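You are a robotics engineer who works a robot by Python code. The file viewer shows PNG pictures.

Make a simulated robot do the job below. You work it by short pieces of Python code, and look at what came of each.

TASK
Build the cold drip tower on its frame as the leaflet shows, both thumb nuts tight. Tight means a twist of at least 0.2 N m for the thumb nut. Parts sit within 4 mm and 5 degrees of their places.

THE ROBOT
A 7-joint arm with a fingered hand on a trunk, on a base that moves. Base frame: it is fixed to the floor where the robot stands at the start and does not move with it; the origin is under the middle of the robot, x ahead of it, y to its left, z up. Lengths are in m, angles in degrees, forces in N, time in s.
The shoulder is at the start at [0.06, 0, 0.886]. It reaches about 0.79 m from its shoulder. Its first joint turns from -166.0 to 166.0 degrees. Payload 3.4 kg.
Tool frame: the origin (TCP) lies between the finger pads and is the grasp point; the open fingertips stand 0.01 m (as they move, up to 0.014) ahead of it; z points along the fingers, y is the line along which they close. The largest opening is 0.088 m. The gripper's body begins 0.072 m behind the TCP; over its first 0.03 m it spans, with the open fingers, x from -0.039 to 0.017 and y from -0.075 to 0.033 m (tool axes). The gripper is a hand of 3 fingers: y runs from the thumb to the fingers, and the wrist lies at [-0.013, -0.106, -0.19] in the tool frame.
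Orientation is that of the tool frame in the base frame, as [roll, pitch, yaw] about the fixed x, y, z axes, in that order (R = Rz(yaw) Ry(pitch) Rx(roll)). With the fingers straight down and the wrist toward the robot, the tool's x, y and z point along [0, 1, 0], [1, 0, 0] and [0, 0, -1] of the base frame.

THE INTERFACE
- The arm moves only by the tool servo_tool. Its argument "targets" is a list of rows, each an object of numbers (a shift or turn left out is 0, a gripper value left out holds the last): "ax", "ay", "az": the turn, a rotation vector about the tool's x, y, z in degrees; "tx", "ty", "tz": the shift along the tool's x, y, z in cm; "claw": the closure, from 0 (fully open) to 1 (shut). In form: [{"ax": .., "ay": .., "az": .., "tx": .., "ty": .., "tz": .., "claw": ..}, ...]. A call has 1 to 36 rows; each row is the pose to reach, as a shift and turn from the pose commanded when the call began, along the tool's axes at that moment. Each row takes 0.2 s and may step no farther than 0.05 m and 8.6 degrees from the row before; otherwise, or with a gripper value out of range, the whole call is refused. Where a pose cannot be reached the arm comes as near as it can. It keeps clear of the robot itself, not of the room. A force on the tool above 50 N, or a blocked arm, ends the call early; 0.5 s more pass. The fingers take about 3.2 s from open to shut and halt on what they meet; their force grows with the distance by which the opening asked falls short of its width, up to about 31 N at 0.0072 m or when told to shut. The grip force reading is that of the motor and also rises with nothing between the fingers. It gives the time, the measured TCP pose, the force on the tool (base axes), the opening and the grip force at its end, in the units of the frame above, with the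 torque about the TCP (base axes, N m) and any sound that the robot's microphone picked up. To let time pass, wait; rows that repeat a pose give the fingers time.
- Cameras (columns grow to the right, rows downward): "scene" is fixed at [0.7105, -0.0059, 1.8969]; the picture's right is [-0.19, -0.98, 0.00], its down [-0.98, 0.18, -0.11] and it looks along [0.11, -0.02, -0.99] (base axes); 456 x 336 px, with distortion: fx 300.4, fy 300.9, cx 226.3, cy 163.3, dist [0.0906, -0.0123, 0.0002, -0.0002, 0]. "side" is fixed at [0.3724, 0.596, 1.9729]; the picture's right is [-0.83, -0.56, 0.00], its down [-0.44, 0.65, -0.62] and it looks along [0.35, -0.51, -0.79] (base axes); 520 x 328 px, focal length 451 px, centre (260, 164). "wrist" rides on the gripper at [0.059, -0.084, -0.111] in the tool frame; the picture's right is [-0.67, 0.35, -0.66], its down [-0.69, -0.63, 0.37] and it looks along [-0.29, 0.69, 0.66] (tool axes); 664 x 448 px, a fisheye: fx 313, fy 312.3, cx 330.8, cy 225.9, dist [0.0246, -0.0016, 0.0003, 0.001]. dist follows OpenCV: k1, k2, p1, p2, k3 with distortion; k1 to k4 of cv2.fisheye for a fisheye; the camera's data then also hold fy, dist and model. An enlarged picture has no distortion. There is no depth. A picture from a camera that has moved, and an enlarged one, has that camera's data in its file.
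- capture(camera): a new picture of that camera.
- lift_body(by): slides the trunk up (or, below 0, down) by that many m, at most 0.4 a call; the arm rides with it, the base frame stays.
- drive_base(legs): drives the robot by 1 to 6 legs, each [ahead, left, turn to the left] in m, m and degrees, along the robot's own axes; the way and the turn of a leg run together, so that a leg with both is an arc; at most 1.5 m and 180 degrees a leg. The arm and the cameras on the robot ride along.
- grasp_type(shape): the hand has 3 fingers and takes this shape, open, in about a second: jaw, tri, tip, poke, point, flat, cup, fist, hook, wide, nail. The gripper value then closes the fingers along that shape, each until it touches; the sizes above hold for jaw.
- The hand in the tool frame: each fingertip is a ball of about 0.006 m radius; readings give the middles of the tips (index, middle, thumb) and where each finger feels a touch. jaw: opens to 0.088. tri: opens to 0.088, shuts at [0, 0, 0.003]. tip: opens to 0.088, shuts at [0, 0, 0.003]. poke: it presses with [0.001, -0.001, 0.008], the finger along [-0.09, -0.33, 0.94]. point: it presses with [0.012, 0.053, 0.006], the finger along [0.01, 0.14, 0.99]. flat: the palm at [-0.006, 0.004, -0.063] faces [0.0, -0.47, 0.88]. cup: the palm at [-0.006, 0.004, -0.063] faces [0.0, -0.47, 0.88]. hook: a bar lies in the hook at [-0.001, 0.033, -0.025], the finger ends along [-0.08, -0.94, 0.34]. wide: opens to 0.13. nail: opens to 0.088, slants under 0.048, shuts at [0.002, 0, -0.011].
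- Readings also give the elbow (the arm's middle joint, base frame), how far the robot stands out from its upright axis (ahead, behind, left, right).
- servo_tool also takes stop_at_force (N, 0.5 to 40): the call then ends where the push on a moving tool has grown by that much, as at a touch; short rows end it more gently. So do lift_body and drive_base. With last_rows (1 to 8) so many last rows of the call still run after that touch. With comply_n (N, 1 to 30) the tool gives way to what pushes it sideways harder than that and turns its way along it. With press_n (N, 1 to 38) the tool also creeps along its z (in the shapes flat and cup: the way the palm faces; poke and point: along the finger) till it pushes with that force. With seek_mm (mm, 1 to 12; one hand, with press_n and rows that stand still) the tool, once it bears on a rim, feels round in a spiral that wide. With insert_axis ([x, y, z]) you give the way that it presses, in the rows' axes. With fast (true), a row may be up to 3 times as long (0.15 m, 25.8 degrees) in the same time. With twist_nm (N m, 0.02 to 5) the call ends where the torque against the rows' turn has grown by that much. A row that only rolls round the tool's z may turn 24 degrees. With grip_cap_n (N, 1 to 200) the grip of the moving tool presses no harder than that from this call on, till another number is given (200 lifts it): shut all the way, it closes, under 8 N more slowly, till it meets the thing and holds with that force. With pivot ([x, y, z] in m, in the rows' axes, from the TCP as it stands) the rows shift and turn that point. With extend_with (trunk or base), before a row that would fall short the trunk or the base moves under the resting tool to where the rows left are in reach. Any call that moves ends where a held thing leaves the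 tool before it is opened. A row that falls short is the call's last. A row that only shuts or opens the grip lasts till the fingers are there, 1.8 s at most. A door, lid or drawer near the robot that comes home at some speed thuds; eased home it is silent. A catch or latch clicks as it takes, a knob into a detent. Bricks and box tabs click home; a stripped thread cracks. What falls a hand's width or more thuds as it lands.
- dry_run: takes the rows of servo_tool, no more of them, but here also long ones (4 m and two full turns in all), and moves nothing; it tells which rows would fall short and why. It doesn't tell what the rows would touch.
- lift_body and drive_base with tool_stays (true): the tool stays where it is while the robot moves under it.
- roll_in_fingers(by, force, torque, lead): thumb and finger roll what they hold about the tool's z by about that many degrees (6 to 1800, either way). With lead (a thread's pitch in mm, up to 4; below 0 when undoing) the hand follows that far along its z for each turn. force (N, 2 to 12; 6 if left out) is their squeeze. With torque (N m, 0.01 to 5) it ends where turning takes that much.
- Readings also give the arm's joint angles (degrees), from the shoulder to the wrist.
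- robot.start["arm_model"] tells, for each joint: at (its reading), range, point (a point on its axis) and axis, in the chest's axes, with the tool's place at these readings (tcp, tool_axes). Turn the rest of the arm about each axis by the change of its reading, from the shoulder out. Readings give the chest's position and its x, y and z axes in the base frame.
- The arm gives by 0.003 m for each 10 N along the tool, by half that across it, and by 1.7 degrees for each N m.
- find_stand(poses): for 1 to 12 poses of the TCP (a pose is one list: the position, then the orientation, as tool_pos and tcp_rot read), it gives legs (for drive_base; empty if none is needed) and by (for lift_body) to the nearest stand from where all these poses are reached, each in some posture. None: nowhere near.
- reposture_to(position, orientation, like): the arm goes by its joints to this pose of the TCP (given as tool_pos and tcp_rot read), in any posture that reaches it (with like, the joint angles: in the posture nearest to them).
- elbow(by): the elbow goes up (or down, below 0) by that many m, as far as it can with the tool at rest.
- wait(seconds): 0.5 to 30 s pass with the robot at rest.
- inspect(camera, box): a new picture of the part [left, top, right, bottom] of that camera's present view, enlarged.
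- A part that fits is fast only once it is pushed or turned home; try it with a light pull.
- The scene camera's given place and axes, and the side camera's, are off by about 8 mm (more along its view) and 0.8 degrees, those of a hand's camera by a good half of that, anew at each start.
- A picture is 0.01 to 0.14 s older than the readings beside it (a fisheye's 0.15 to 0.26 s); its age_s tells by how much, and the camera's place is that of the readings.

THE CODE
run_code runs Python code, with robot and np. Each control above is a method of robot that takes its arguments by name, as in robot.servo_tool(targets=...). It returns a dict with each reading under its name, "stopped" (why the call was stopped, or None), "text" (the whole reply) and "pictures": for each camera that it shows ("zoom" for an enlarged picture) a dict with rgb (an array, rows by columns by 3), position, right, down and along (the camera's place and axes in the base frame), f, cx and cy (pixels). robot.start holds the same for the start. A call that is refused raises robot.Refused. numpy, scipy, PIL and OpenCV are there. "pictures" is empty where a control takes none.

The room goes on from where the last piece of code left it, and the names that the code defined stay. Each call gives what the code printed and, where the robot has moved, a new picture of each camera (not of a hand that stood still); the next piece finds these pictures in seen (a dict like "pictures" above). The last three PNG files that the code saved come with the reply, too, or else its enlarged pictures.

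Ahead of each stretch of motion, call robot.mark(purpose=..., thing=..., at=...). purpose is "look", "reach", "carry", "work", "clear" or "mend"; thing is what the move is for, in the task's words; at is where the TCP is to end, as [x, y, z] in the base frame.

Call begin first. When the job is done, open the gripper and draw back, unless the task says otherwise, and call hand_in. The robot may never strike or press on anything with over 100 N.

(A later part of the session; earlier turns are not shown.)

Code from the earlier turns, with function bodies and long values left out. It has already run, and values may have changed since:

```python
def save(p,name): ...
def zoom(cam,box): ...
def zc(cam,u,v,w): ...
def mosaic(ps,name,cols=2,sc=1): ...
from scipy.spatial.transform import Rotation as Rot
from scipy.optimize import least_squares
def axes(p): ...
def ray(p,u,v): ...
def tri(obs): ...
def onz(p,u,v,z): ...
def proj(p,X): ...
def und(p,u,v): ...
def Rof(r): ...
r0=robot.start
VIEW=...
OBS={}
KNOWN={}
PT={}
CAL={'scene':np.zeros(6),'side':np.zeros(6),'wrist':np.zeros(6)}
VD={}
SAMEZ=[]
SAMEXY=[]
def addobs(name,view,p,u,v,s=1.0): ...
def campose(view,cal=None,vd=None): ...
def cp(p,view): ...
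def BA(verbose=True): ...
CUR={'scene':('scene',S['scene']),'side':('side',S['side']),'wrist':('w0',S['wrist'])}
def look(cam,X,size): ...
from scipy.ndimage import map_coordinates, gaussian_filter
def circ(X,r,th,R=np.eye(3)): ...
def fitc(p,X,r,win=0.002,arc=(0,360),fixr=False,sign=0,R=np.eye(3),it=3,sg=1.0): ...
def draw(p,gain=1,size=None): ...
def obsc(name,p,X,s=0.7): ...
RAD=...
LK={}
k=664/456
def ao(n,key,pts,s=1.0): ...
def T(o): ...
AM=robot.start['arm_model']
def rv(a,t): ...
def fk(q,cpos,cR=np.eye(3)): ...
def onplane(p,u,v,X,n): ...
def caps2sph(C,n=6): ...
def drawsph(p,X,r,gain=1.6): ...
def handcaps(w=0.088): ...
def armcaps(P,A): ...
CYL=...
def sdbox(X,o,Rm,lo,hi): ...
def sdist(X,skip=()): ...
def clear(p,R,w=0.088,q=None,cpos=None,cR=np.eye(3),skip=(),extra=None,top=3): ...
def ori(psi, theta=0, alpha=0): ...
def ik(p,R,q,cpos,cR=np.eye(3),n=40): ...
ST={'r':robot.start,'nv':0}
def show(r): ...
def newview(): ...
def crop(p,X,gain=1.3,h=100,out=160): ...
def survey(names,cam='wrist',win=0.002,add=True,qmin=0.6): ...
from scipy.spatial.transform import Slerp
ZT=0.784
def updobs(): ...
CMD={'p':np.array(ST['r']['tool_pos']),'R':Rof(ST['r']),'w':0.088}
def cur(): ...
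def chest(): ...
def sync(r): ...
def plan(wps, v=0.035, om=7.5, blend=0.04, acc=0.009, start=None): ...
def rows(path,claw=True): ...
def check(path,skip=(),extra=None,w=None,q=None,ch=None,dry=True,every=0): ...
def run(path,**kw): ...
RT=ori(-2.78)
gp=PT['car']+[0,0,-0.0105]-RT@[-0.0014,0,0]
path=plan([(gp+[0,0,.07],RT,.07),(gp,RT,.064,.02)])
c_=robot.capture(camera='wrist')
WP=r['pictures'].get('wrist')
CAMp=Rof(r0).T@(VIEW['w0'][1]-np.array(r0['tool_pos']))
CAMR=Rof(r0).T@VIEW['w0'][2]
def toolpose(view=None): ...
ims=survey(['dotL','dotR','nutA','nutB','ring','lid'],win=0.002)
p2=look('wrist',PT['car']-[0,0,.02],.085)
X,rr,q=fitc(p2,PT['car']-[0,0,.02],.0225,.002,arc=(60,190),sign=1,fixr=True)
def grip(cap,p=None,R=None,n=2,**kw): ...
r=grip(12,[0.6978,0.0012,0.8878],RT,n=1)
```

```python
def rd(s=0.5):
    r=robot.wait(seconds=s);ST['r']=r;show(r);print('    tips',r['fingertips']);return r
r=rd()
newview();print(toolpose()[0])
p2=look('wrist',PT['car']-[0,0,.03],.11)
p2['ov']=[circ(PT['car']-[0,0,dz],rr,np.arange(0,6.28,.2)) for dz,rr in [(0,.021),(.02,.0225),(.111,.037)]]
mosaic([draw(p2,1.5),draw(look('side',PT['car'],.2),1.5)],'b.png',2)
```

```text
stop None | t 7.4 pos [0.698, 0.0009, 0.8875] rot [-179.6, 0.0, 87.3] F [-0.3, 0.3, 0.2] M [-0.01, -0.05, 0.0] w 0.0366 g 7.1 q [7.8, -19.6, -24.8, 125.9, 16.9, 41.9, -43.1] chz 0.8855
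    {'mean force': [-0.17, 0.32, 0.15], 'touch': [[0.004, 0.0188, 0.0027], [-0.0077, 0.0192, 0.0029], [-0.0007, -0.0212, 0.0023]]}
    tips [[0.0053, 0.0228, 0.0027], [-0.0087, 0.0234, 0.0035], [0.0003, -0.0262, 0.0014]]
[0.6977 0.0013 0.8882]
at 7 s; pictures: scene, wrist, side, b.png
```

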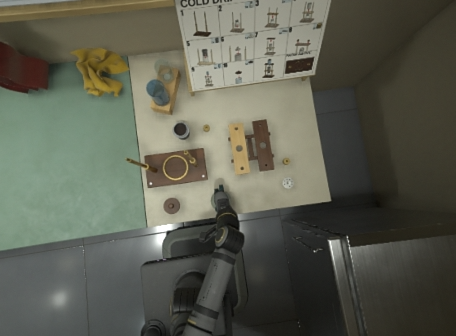

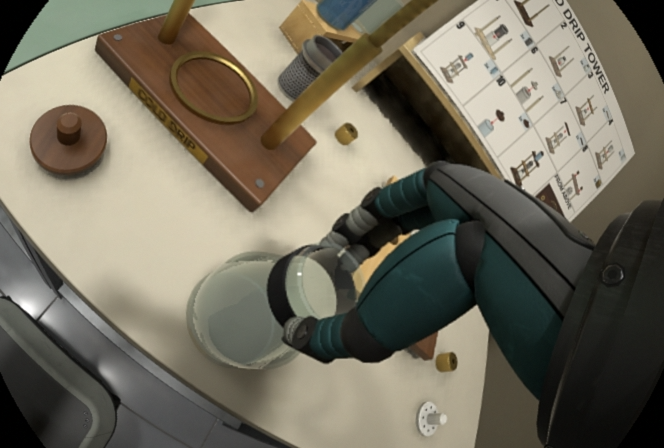

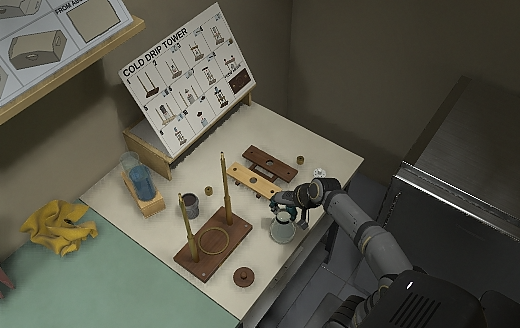

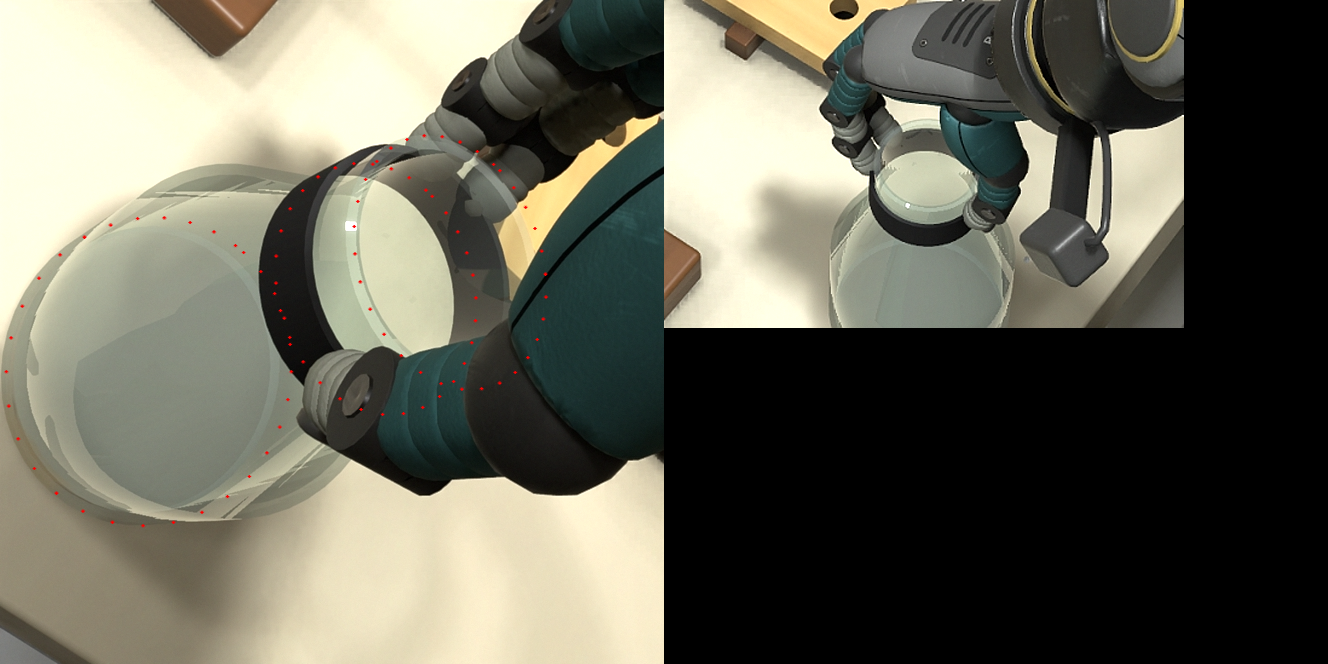

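```python
CYL.pop('car')
def cylsph(c,r,z0,z1,n=12,m=4):
    th=np.arange(n)*2*np.pi/n
    X=np.vstack([circ([c[0],c[1],z],r,th) for z in np.linspace(z0,z1,m)]);return X,np.zeros(len(X))
held=cylsph([-.001,-.001],.037,.05,.103)
TC=(PT['ring'][:2]+(PT['tipL'][:2]+PT['tipR'][:2])/2)/2
off=RT@[-0.001,-0.001,0]
end=np.r_[TC,0.8877+0.032]-off
robot.mark(purpose='carry',thing='carafe',at=[*map(float,end[:2]),0.906])
p=CMD['p']
path=plan([(p+[0,0,.055],RT,None,.02),([.765,.143,.943],RT,None,.028),([*end[:2],.94],RT,None,.02),(end,RT,None,.008)],blend=.035,acc=.006)
check(path,extra=held,w=.04)
r=run(path);print(r['fingertips'])
```

```text
rows 18 ikerr 0.0 qend [  8.  -0.   6. 103.   2.  40.  -3.] [(7.6, 'table', 'held', 0), (28.4, 'lid', 'held', 9), (28.4, 'postL2', 'held', 14), (28.5, 'postR2', 'held', 14), (31.9, 'postL', 'held', 14)]
dry: every row is in reach
stop None | t 11.5 pos [0.8448, 0.1398, 0.9205] rot [179.9, 0.2, 87.3] F [-0.6, 0.5, -1.2] M [0.01, -0.03, 0.03] w 0.0346 g 11.4 q [7.0, -0.1, 5.1, 103.0, 1.7, 40.0, -2.9] chz 0.8855
    {'touch': [[0.0036, 0.0186, 0.0032], [-0.0093, 0.0185, 0.0032], [-0.0009, -0.021, 0.0011]], "joints allow a turn about the tool's z of": [120.0, -110.0]}
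    err mm [ 1.3 -0.   0.8] deg [-0.2  -0.09  0.08]
[[0.0054, 0.0206, 0.003], [-0.0087, 0.0234, 0.0035], [-0.0013, -0.0251, 0.0021]]
at 11 s; pictures: scene, wrist, side
```

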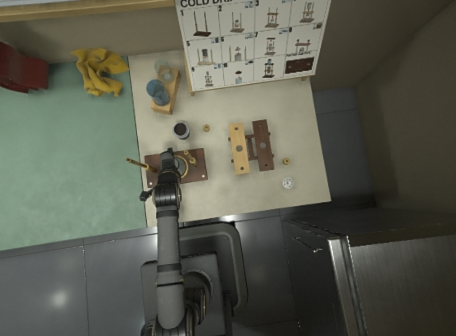

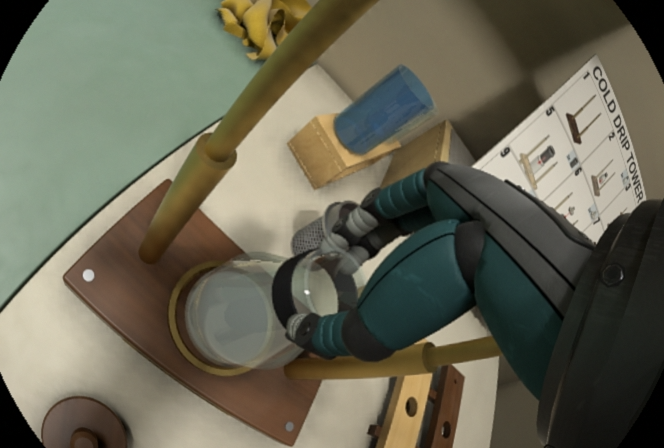

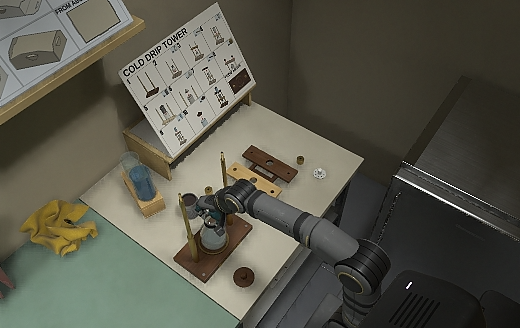

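```python
newview();print(toolpose()[0])
ims=survey(['dotL','dotR','lb_mid','db_mid','blue'],win=0.003)
BA(['tipL','tipR','ring','dotL','dotR','lb_mid','blue','tube'])
TC=(PT['ring'][:2]+(PT['tipL'][:2]+PT['tipR'][:2])/2)/2
TH=np.arange(0,6.28,.15)
ps=[]
for cam,sz in [('wrist',.11),('side',.17),('scene',.14)]:
    p=look(cam,[*TC,.825],sz);p['ov']=[circ(PT['ring'],.045,TH),circ([*TC,.785+.0325+.003],.037,TH)];ps.append(p)
mosaic(ims,'a.png',7);mosaic([draw(p,1.4,800) for p in ps],'b.png',2)
```

```text
[0.8434 0.1388 0.9208]
dotL [0.9 0.9] 4.0 1.0  | dotR [0.8 2.9] 3.98 1.0  | lb_mid [-0.2  4.6] 12.21 1.0  | db_mid [-1.4  2.3] 12.54 0.36 REJ | blue [-8.2  2.7] 28.44 0.93 REJ | 
rms 0.48 bad []
scene [ 5.9  5.9 -4.8] [0.21 0.61 0.1 ]
side [ 3.6  0.5 10.4] [ 0.33 -0.1   0.51]
wrist [1.1 1.2 2.2] [ 0.08 -0.24  0.07]
dotL [0.8046 0.2371 0.8023] [1.1 0.8 1.1]
dotR [0.7952 0.0461 0.8023] [1.  0.8 1.1]
tipL [0.8477 0.2142 1.1314] [1.1 0.9 1. ]
tipR [0.8403 0.0648 1.1314] [1.  0.8 1. ]
lb_mid [ 0.8708 -0.1024  0.8052] [1.1 0.8 1.1]
blue [1.0937 0.1399 0.9466] [1.3 1.  1.1]
tube [1.1713 0.1076 0.9261] [1.4 1.1 1.4]
ring [0.8447 0.1394 0.8064] [1.1 0.8 1.1]
at 11 s; pictures: a.png, b.png
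```

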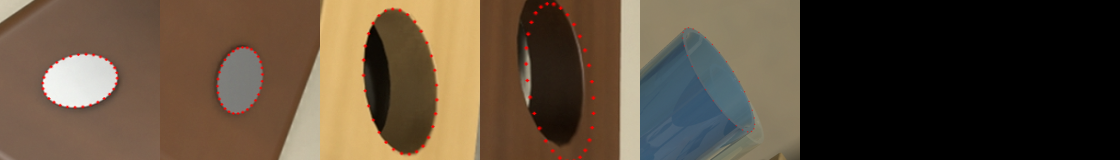

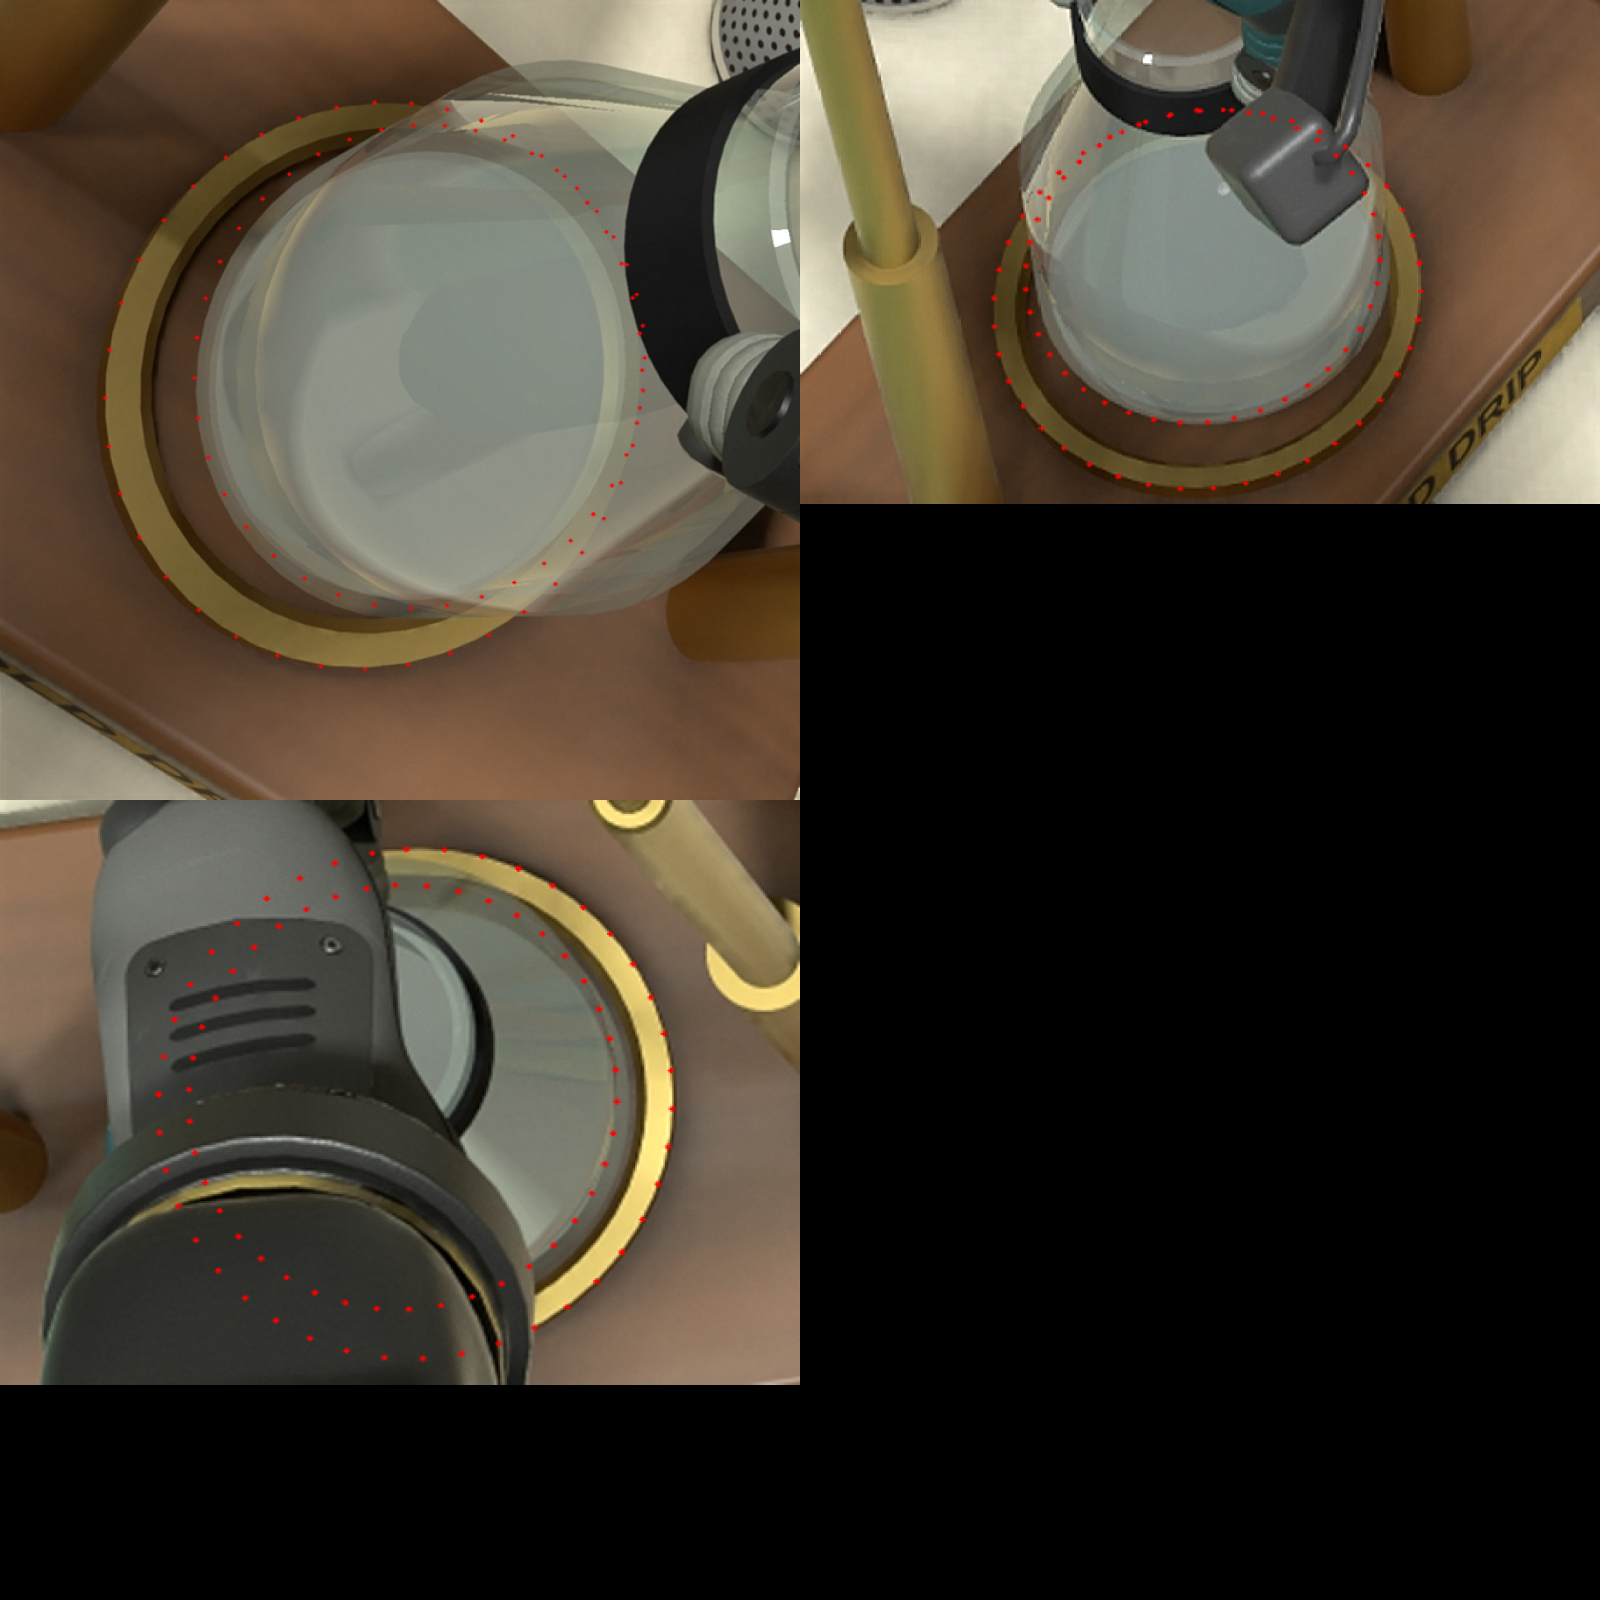

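```python
p=CMD['p']+[0.0013,0.0018,0]
path=plan([([*p[:2],.914],RT,None,.004),([*p[:2],.902],RT,None,.002)],blend=.002)
r=run(path,stop_at_force=2.5);print(r['fingertips'])
newview();print(toolpose()[0])
ps=[]
for cam,sz in [('wrist',.11),('side',.17),('scene',.14)]:
    p=look(cam,[*TC,.815],sz);ps.append(p)
mosaic([draw(p,1.4,520) for p in ps],'b.png',3)
```

```text
stop stopped in row 8: the force on the tool changed by as much as was asked; the commanded pose now lies on the row's line, as far along as the tool got | t 13.5 pos [0.8468, 0.1418, 0.9094] rot [179.9, 0.2, 87.3] F [1.1, 0.3, -1.8] M [0.03, 0.02, -0.02] w 0.0347 g 12.1 q [6.8, 0.6, 5.2, 104.3, 1.4, 38.1, -2.5] chz 0.8855
    {'touch': [[0.0044, 0.0184, 0.0028], [-0.0091, 0.0192, 0.0035], [-0.0007, -0.0204, 0.0022]], "joints allow a turn about the tool's z of": [120.0, -120.0], 'stopped in row 8': "the force on the tool changed by as much as was asked; the commanded pose now lies on the row's line, as far along as the tool got"}
    err mm [1.3 0.2 7.4] deg [-0.2  -0.09  0.08]
[[0.0054, 0.0206, 0.003], [-0.0092, 0.0232, 0.0026], [0.0002, -0.024, 0.0024]]
[0.8435 0.1411 0.9099]
at 13 s; pictures: scene, wrist, side, b.png
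```

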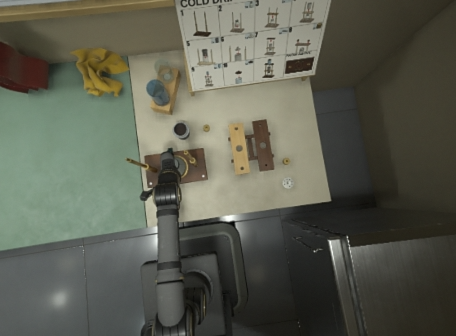

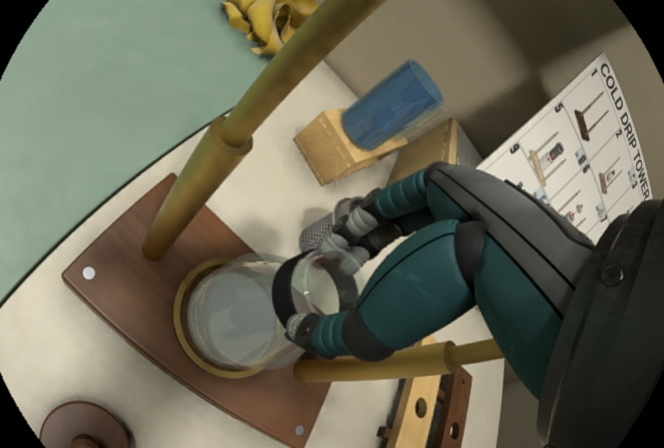

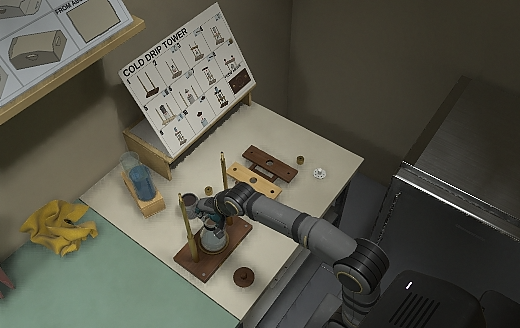

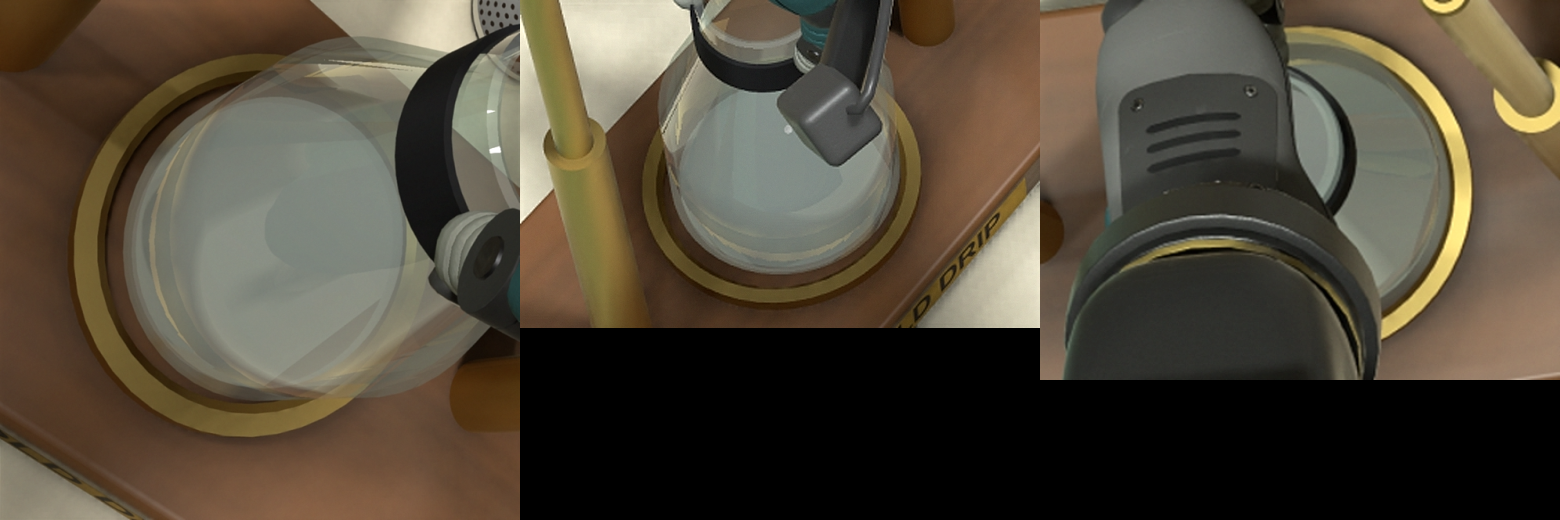

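```python
print('fk',fk(ST['r']['joint angles'],*chest())[0])
ims=survey(['dotL','dotR','lb_mid','db_mid'],win=0.004)
p=CMD['p']
path=plan([([*p[:2],.9025],RT,None,.002)])
r=run(path,stop_at_force=4);r=rd()
newview();print(toolpose()[0],'fk',fk(ST['r']['joint angles'],*chest())[0])
ims=survey(['dotL','dotR','lb_mid','db_mid'],win=0.004)
ps=[]
for cam,sz in [('wrist',.11),('side',.17),('scene',.14)]:
    p=look(cam,[*TC,.815],sz);ps.append(p)
mosaic([draw(p,1.4,520) for p in ps],'b.png',3)
```

```text
fk [0.8469 0.1424 0.9092]
dotL [-0.9  1.5] 4.07 1.0  | dotR [-1.   0.6] 4.06 1.0  | lb_mid [-0.8  0.2] 12.44 1.0  | db_mid [-0.8 -0.1] 12.43 0.93  | 
stop stopped in row 4: the force on the tool changed by as much as was asked; the commanded pose now lies on the row's line, as far along as the tool got | t 14.8 pos [0.8467, 0.1415, 0.9091] rot [179.8, 0.1, 87.3] F [0.9, 0.5, 0.4] M [-0.03, 0.0, -0.01] w 0.035 g 12.0 q [6.9, 0.5, 5.1, 104.5, 1.6, 37.8, -2.8] chz 0.8855
    {'touch': [[0.0046, 0.0186, 0.0032], [-0.0096, 0.0191, 0.0029], [-0.0007, -0.021, 0.002]], "joints allow a turn about the tool's z of": [120.0, -120.0], 'stopped in row 4': "the force on the tool changed by as much as was asked; the commanded pose now lies on the row's line, as far along as the tool got"}
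    err mm [-0.1 -0.3  6.6] deg [-0.11 -0.19  0.08]
stop None | t 15.3 pos [0.8453, 0.1408, 0.9091] rot [-179.9, -0.3, 86.9] F [0.5, 0.6, 0.0] M [-0.03, -0.04, -0.01] w 0.035 g 11.8 q [6.9, 0.6, 5.0, 104.3, 1.9, 38.3, -2.5] chz 0.8855
    {'mean force': [0.35, 0.74, 0.17], 'touch': [[0.0047, 0.0176, 0.0031], [-0.0091, 0.0191, 0.0029], [-0.0022, -0.0212, 0.0024]]}
    tips [[0.0054, 0.0206, 0.003], [-0.0092, 0.0232, 0.0026], [0.0002, -0.024, 0.0024]]
[0.8442 0.1403 0.9099] fk [0.8462 0.1415 0.909 ]
dotL [1.  0.1] 4.91 0.28 REJ | dotR [-1.4  2. ] 4.04 1.0  | lb_mid [-3.   3.7] 12.27 0.99  | db_mid [-3.8  5.9] 12.18 0.89  |
at 15 s; pictures: scene, wrist, side, b.png
```

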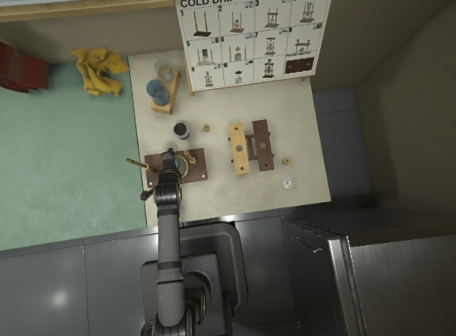

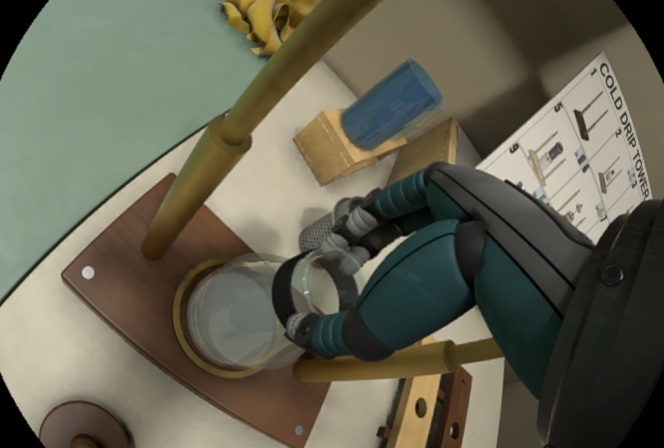

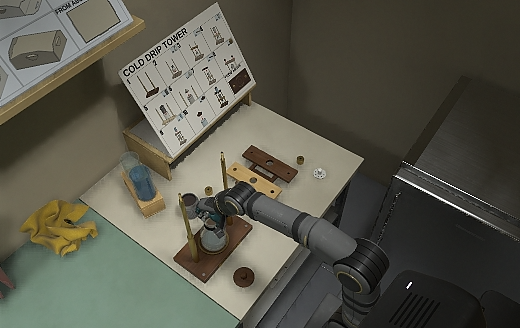

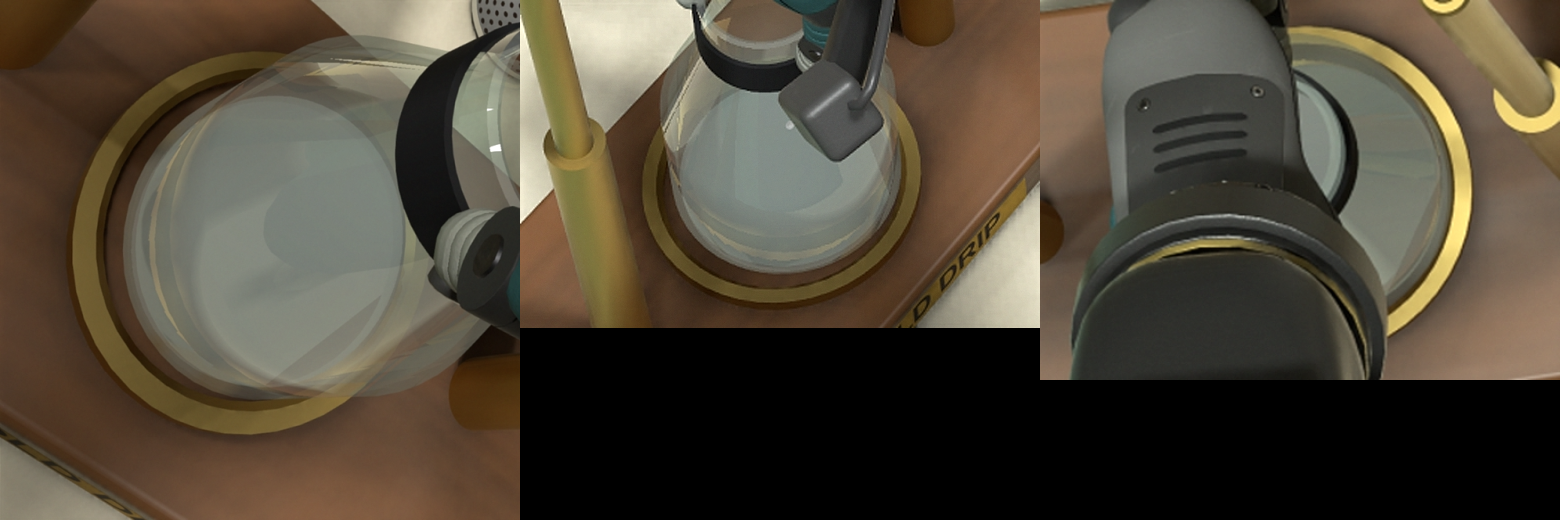

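```python
import inspect as _i
VSIG=np.array([.0007]*3+[.0035]*3)
def BA(verbose=True):
    from collections import Counter
    cnt=Counter(n for n,v in OBS)
    names=[n for n in cnt if (cnt[n]>1 or n in KNOWN) and n in PT]
    ni={n:i for i,n in enumerate(names)}
    keys=[k for k in OBS if k[0] in ni]
    views=sorted(set(k[1] for k in keys)); wv=[v for v in views if VIEW[v][0]=='wrist' and v!='hand']
    vi=np.array([views.index(k[1]) for k in keys]); pi=np.array([ni[k[0]] for k in keys]); ob=np.array([OBS[k] for k in keys])
    cams=['scene','side','wrist']
    x0=np.concatenate([CAL[c] for c in cams]+[VD.get(v,np.zeros(6)) for v in wv]+[PT[n] for n in names])
    def unpack(x):
        return {c:x[6*i:6*i+6] for i,c in enumerate(cams)},{v:x[18+6*i:24+6*i] for i,v in enumerate(wv)},x[18+6*len(wv):].reshape(-1,3)
    def res(x):
        cal,vd,X=unpack(x)
        ps=[campose(v,cal,vd) for v in views]; O=np.array([p[0] for p in ps]);A=np.array([p[1] for p in ps])
        c=np.einsum('ni,nij->nj',X[pi]-O[vi],A[vi])
        e=((c[:,:2]/c[:,2:]-ob[:,:2])/ob[:,2:]).ravel()
        r=[e/(1+(e/3)**2)**0.25]
        for cn in cams: r.append(cal[cn]/((0.6 if cn=='wrist' else 1)*np.array([.006,.006,.010,.009,.009,.009])))
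        for v in wv: r.append(vd[v]/VSIG)
        for n,(Y,s) in KNOWN.items():
            if n in ni: r.append((X[ni[n]]-Y)/s)
        for g,s in SAMEZ:
            z=np.array([X[ni[n],2] for n in g if n in ni])
            if len(z)>1: r.append((z-z.mean())/s)
        for g,s in SAMEXY:
            z=np.array([X[ni[n],:2] for n in g if n in ni])
            if len(z)>1: r.append(((z-z.mean(0))/s).ravel())
        r.append((X[ni['ring'],:2]-(X[ni['tipL'],:2]+X[ni['tipR'],:2])/2)/0.0001)
        return np.concatenate(r)
    sol=least_squares(res,x0,x_scale=0.001,method='lm',ftol=1e-5)
    cal,vd,X=unpack(sol.x); CAL.update(cal);VD.update(vd)
    C=np.sqrt(np.diag(np.linalg.pinv(sol.jac.T@sol.jac))); SD=C[18+6*len(wv):].reshape(-1,3)
    for n in names: PT[n]=X[ni[n]].copy()
    e=sol.fun[:2*len(keys)].reshape(-1,2)
    print('rms',np.sqrt((e**2).mean()).round(2),'bad',[(k,np.round(q,1).tolist()) for k,q in zip(keys,e) if np.abs(q).max()>2.5])
    if verbose:
        print('wrist',(CAL['wrist'][:3]*1000).round(1),np.degrees(CAL['wrist'][3:]).round(2),'view',(VD[CUR['wrist'][0]]*[1e3,1e3,1e3,57,57,57]).round(2) if CUR['wrist'][0] in VD else '')
        for n in names:
            if verbose is True or n in verbose: print(n,PT[n],(SD[ni[n]]*1000).round(1))
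# fingertips seen by the hand camera: a view in the tool frame
VIEW['hand']=('wrist',np.array([0.059,-0.084,-0.111]),np.array(AM['tool_axes'])@VIEW['w0'][2]*0+CAMR)
for a_,b_,j in [('i0','iT',0),('m0','mT',1)]:
    OBS[(b_,'hand')]=OBS.pop((a_,'w0'));KNOWN[b_]=(np.array(r0['fingertips'][j]),0.0005);PT[b_]=np.array(r0['fingertips'][j])
for n in ['i0','t0']: KNOWN[n]=(KNOWN[n][0],0.001)
BA(['tipL','tipR','ring','dotL','dotR','lb_far','lb_near','car'])
print(np.linalg.norm(PT['tipL']-PT['tipR']),np.linalg.norm(PT['lb_far']-PT['lb_near']))
TC=PT['ring'][:2]
# table height from the carafe foot at the start and the plate's lower edge
pl=cp(LK['lid','wrist'],'w0');c1=onz(pl,(1303-1040)*k,15*k,PT['dotL'][2]-.0005)
def onvert(p,u,v,xy):
    o,d=ray(p,u,v);t=((np.array(xy[:2])-o[:2])@d[:2])/(d[:2]@d[:2]);return o+t*d
print(c1,onvert(pl,(1294-1040)*k,60*k,c1))
ps=[cp(p,p['view']) for p in ps]
zf=PT['car'][2]-0.110+0.0214
for p in ps: p['ov']=[circ([*TC,zf+.002],.0365,TH)]
for dz in (0,.002):
    X,rr,q=fitc(dict(ps[0],ov=[]),[TC[0],TC[1]-.002,zf+dz],.0365,.0025,arc=(50,200),sign=-1);print(X-[*TC,0],rr,q)
mosaic([draw(p,1.4,760) for p in ps],'b.png',2)
```

```text
rms 0.39 bad []
wrist [0.7 0.6 1.2] [ 0.08 -0.3  -0.04] view [ 0.01 -0.18 -0.32  0.11  0.1  -0.32]
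dotL [0.8034 0.2387 0.8029] [1.4 0.9 1.5]
dotR [0.7942 0.0475 0.8029] [1.3 0.9 1.4]
tipL [0.8472 0.2156 1.1317] [1.4 0.9 1.2]
tipR [0.84   0.0662 1.1317] [1.3 0.9 1.2]
lb_far [ 0.9446 -0.1044  0.8056] [1.4 1.1 1.5]
lb_near [ 0.7952 -0.0972  0.8056] [1.2 1.  1.5]
car [0.6975 0.0004 0.8956] [1.2 0.9 1.4]
ring [0.8436 0.1409 0.807 ] [1.4 0.9 1.5]
0.14948725790238648 0.1494978700836
[0.7871 0.2499 0.8024] [0.7874 0.2496 0.7856]
[ 0.0007 -0.0021  0.807 ] 0.0373269328780955 0.89
[-0.0001 -0.0015  0.809 ] 0.03699392843669765 0.89
at 15 s; pictures: b.png
```

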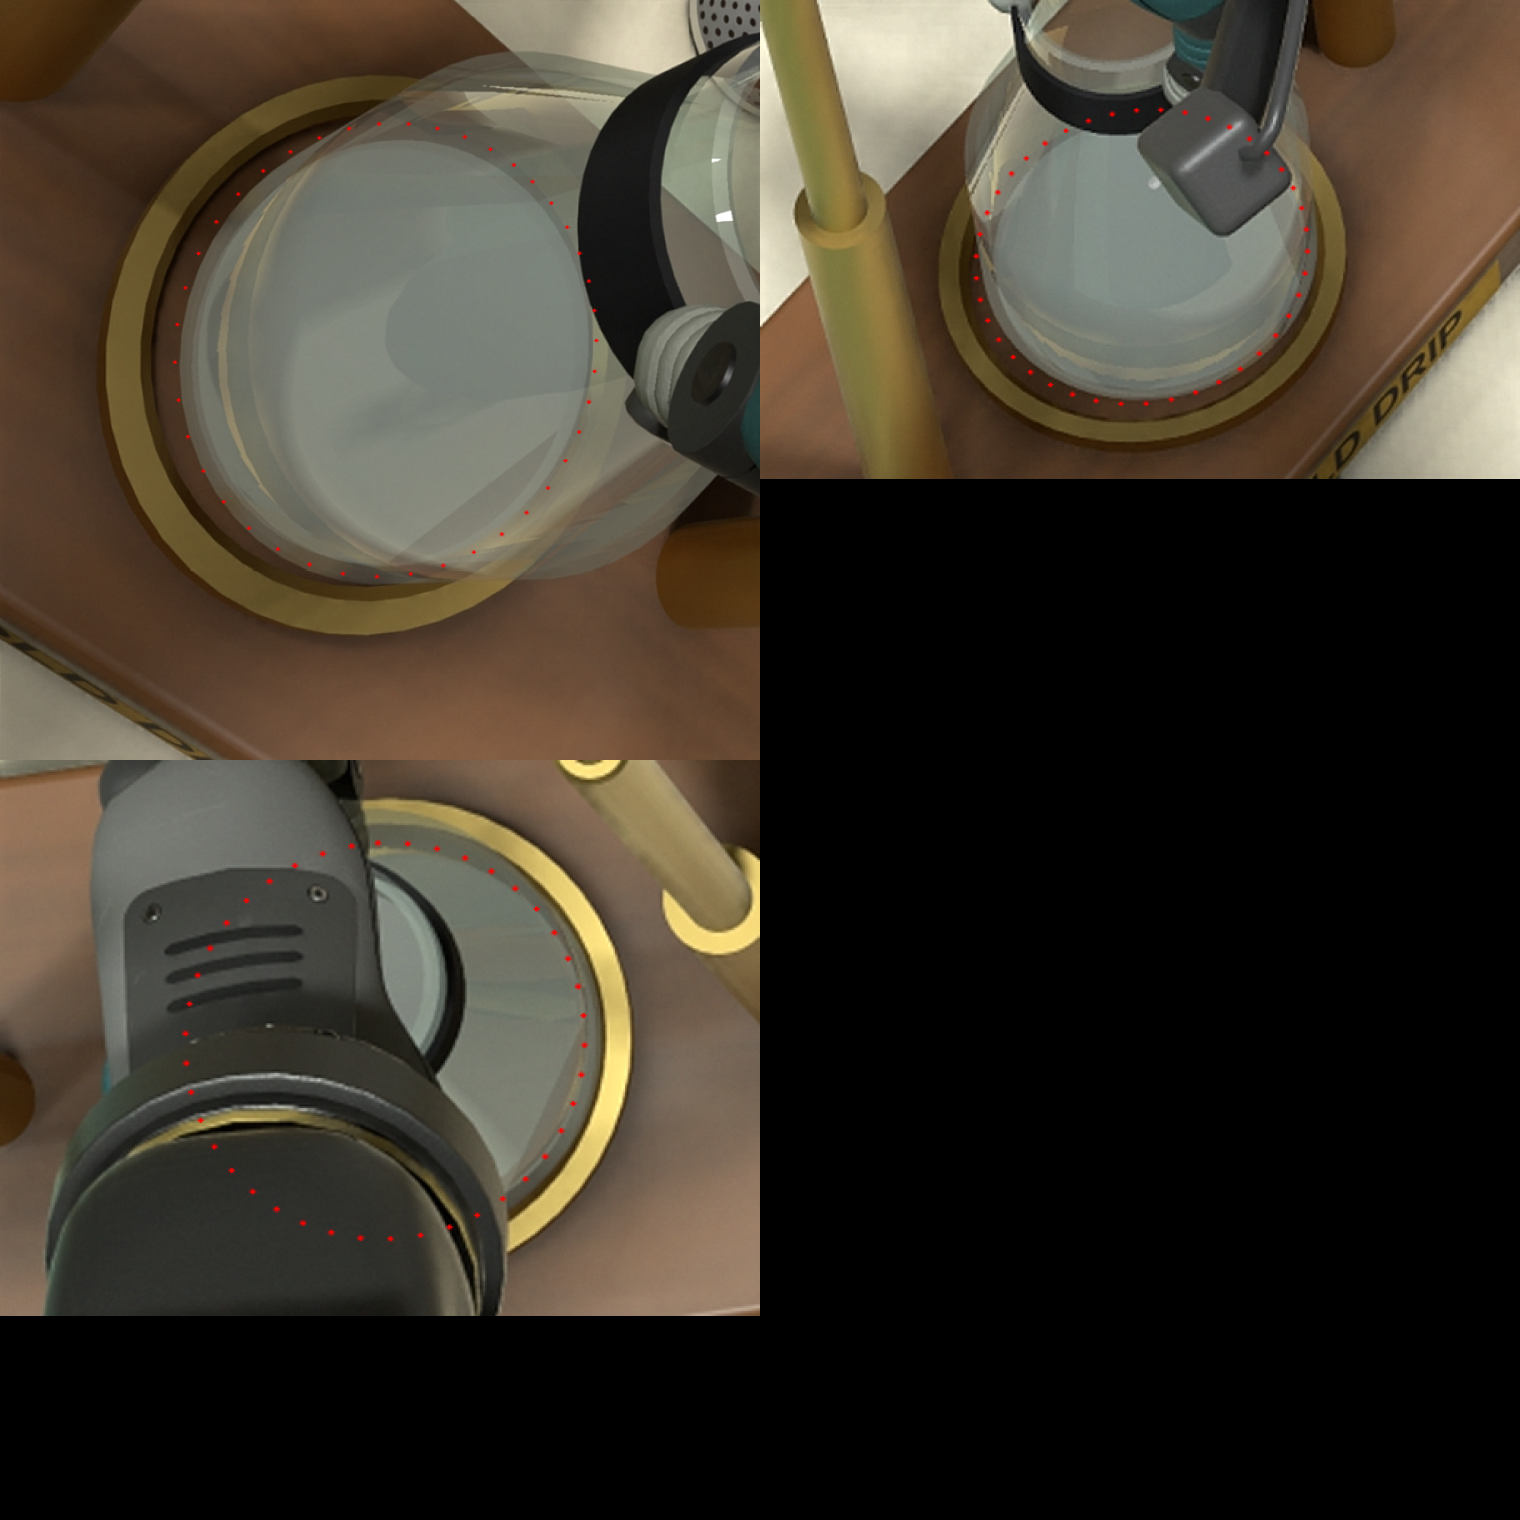

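```python
CMD['p'],CMD['R']=np.array([0.8457,0.141,0.9091]),RT
p=CMD['p']+[0,0.0024,0]
path=[(p+[0,-.001,.0008],RT,0),(p+[0,0,.0008],RT,0)]+[(p+[0,0,-z],RT,0) for z in np.arange(0,.0071,.0012)]
r=run(path,stop_at_force=4)
newview();ims=survey(['dotL','dotR','lb_mid','db_mid'],win=0.004);BA(False)
ps=[look(cam,[*TC,.815],sz) for cam,sz in [('wrist',.11),('side',.17),('scene',.14)]]
X,rr,q=fitc(ps[0],[*PT['ring'][:2],PT['dotL'][2]+.002],.037,.002,arc=(50,200),sign=-1);print(X-PT['ring'],rr,q)
mosaic([draw(p,1.4,520) for p in ps],'b.png',3)
```

```text
stop stopped in row 7: the force on the tool changed by as much as was asked; the commanded pose now lies on the row's line, as far along as the tool got | t 17.3 pos [0.8477, 0.1443, 0.9087] rot [-180.0, -0.2, 86.9] F [0.2, -1.7, 0.7] M [0.0, -0.03, -0.04] w 0.0337 g 12.1 q [6.6, 0.7, 5.3, 104.3, 1.2, 38.1, -1.6] chz 0.8855
    {'touch': [[0.0037, 0.0182, 0.0035], [-0.0079, 0.0192, 0.0035], [-0.0006, -0.0205, 0.0022]], "joints allow a turn about the tool's z of": [120.0, -120.0], 'stopped in row 7': "the force on the tool changed by as much as was asked; the commanded pose now lies on the row's line, as far along as the tool got"}
    err mm [2.  0.9 5.6] deg [ 0.2  -0.01 -0.32]
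dotL [1.4 0.2] 4.05 1.0  | dotR [1.5 0.1] 4.05 1.0  | lb_mid [ 1.8 -0.5] 12.45 1.0  | db_mid [ 1.9 -1.2] 12.44 0.94  | 
rms 0.39 bad []
[-0.0005 -0.0016 -0.0021] 0.036964892981832295 0.92
at 17 s; pictures: scene, wrist, side, b.png
```

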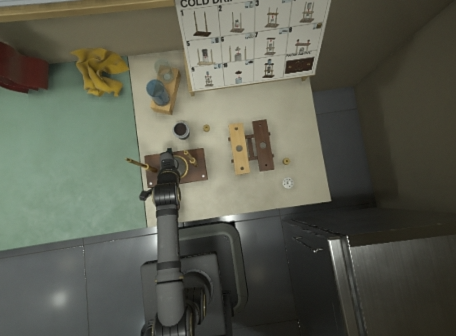

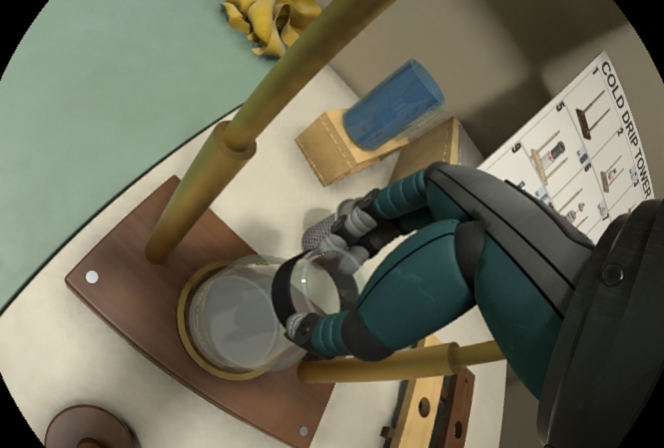

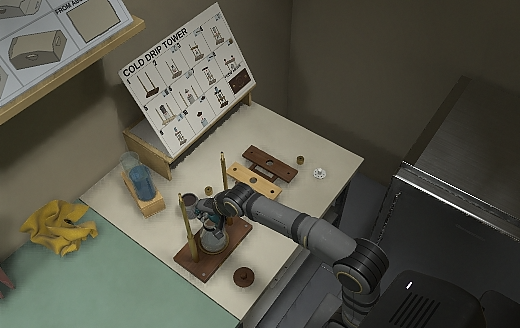

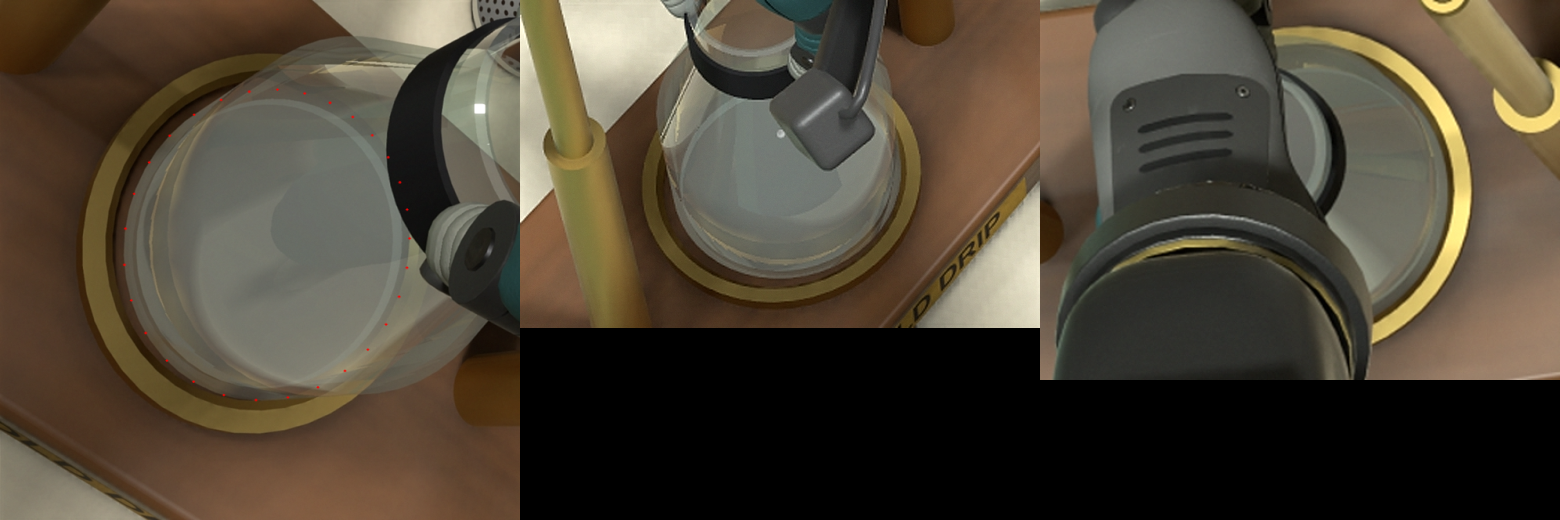

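```python
def edgepts(p,P3,T3,Cc,wp,sign,sg=1.0):
    if 'sm' not in p: p['sm']=gaussian_filter(np.asarray(p['rgb'],float),(sg,sg,0))
    im=p['sm'];uv=np.atleast_2d(proj(p,P3));t=np.atleast_2d(proj(p,P3+T3*1e-4))-uv;n=np.c_[t[:,1],-t[:,0]];n/=np.linalg.norm(n,axis=1)[:,None]
    n*=np.sign(((uv-proj(p,Cc))*n).sum(1))[:,None]
    s=np.arange(-wp,wp+.01,0.25);pts=uv[:,None]+s[None,:,None]*n[:,None]
    pr=np.stack([map_coordinates(im[...,c],[pts[...,1],pts[...,0]],order=3,mode='nearest',prefilter=False) for c in range(3)],-1)
    G=np.gradient(pr,axis=1);g=np.linalg.norm(G,axis=2) if sign==0 else sign*G.sum(2)
    j=g.argmax(1);H,W_=im.shape[:2]
    ok=(j>0)&(j<len(s)-1)&(g.max(1)>0.3)&(uv[:,0]>3)&(uv[:,1]>3)&(uv[:,0]<W_-3)&(uv[:,1]<H-3)
    return pts[np.arange(len(uv)),j],n,ok
def fitpose(items,X,R=np.eye(3),win=0.002,dof=(0,1,2,3,4),it=4):
    # items: (picture, centre in object frame, radius, arcs, sign)
    X=np.array(X,float);dof=list(dof)
    for k_ in range(it):
        D=[]
        for p,c,r,arcs,sign in items:
            c=np.array([0,0,c],float) if np.isscalar(c) else np.array(c,float)
            th=np.radians(np.concatenate([np.arange(a,b,4.) for a,b in (arcs if isinstance(arcs,list) else [arcs])]))
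            L=circ(c,r,th);Tn=np.c_[-np.sin(th),np.cos(th),0*th];sc=p['f']/((X+R@c-p['position'])@axes(p))[2]
            E,n,ok=edgepts(p,X+L@R.T,Tn@R.T,X+R@c,max(win*sc*0.6**k_,2.5),sign);D.append((p,L[ok],E[ok],n[ok],L))
        def ap(x):
            y=np.zeros(6);y[dof]=x;return X+y[:3],R@Rot.from_rotvec(y[3:]*20).as_matrix()
        def f(x):
            X2,R2=ap(x);return np.concatenate([((np.atleast_2d(proj(p,X2+L@R2.T))-E)*n).sum(1) for p,L,E,n,_ in D if len(L)]+[x/0.01])
        so=least_squares(f,np.zeros(len(dof)),x_scale=1e-3,loss='soft_l1');so=least_squares(f,so.x,x_scale=1e-3,loss='cauchy',f_scale=.8)
        X,R=ap(so.x)
    qs=[]
    for p,*_ in D: p['ov']=[]
    for p,L,E,n,La in D:
        p['ov'].append(X+La[::2]@R.T);qs.append(round(float((np.abs(((np.atleast_2d(proj(p,X+L@R.T))-E)*n).sum(1))<1.2).sum()/len(La)),2) if len(L) else 0)
    return X,R,qs
# model of the carafe from the start pictures
c0=[cp(LK['car',c],v) for c,v in [('scene','scene'),('side','side'),('wrist','w0')]]
for nm,z,rr,its in [('bandlow',-.020,.0225,[(c0[1],(50,200),1),(c0[2],(120,260),1),(c0[0],(0,360),1)]),('foot',-.109,.037,[(c0[1],(50,200),0),(c0[2],(120,260),0)])]:
    X,R,qs=fitpose([(p,0,rr,a,s) for p,a,s in its],PT['car']+[0,0,z],dof=(0,1,2));print(nm,X,qs)
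ps=[cp(p,p['view']) for p in ps]
Xb,R,qs=fitpose([(ps[0],0,.0225,(60,140),1),(ps[1],0,.0225,(50,170),1),(ps[2],0,.0225,(-130,-10),1)],[.845,.143,.896],dof=(0,1,2));print(Xb,qs)
X,R,qs=fitpose([(ps[0],0,.0225,(60,140),1),(ps[1],0,.0225,(50,170),1),(ps[2],0,.0225,(-130,-50),1),(ps[0],-.089,.037,(50,200),-1),(ps[1],-.089,.037,(50,200),-1)],Xb);print(X,R[:,2],X-.089*R[:,2],qs,PT['ring'],PT['dotL'])
mosaic([draw(p,1.4,760) for p in ps],'b.png',2)
```

```text
bandlow [0.6982 0.0002 0.8739] [1.0, 1.0, 0.79]
foot [0.6984 0.0002 0.786 ] [0.74, 1.0]
[0.845  0.1412 0.8948] [0.25, 0.2, 0.47]
[0.8429 0.1396 0.894 ] [-0.0048  0.003   1.    ] [0.8434 0.1394 0.805 ] [0.3, 0.67, 1.0, 0.92, 0.26] [0.8439 0.141  0.8068] [0.8037 0.2388 0.8028]
at 17 s; pictures: b.png
```

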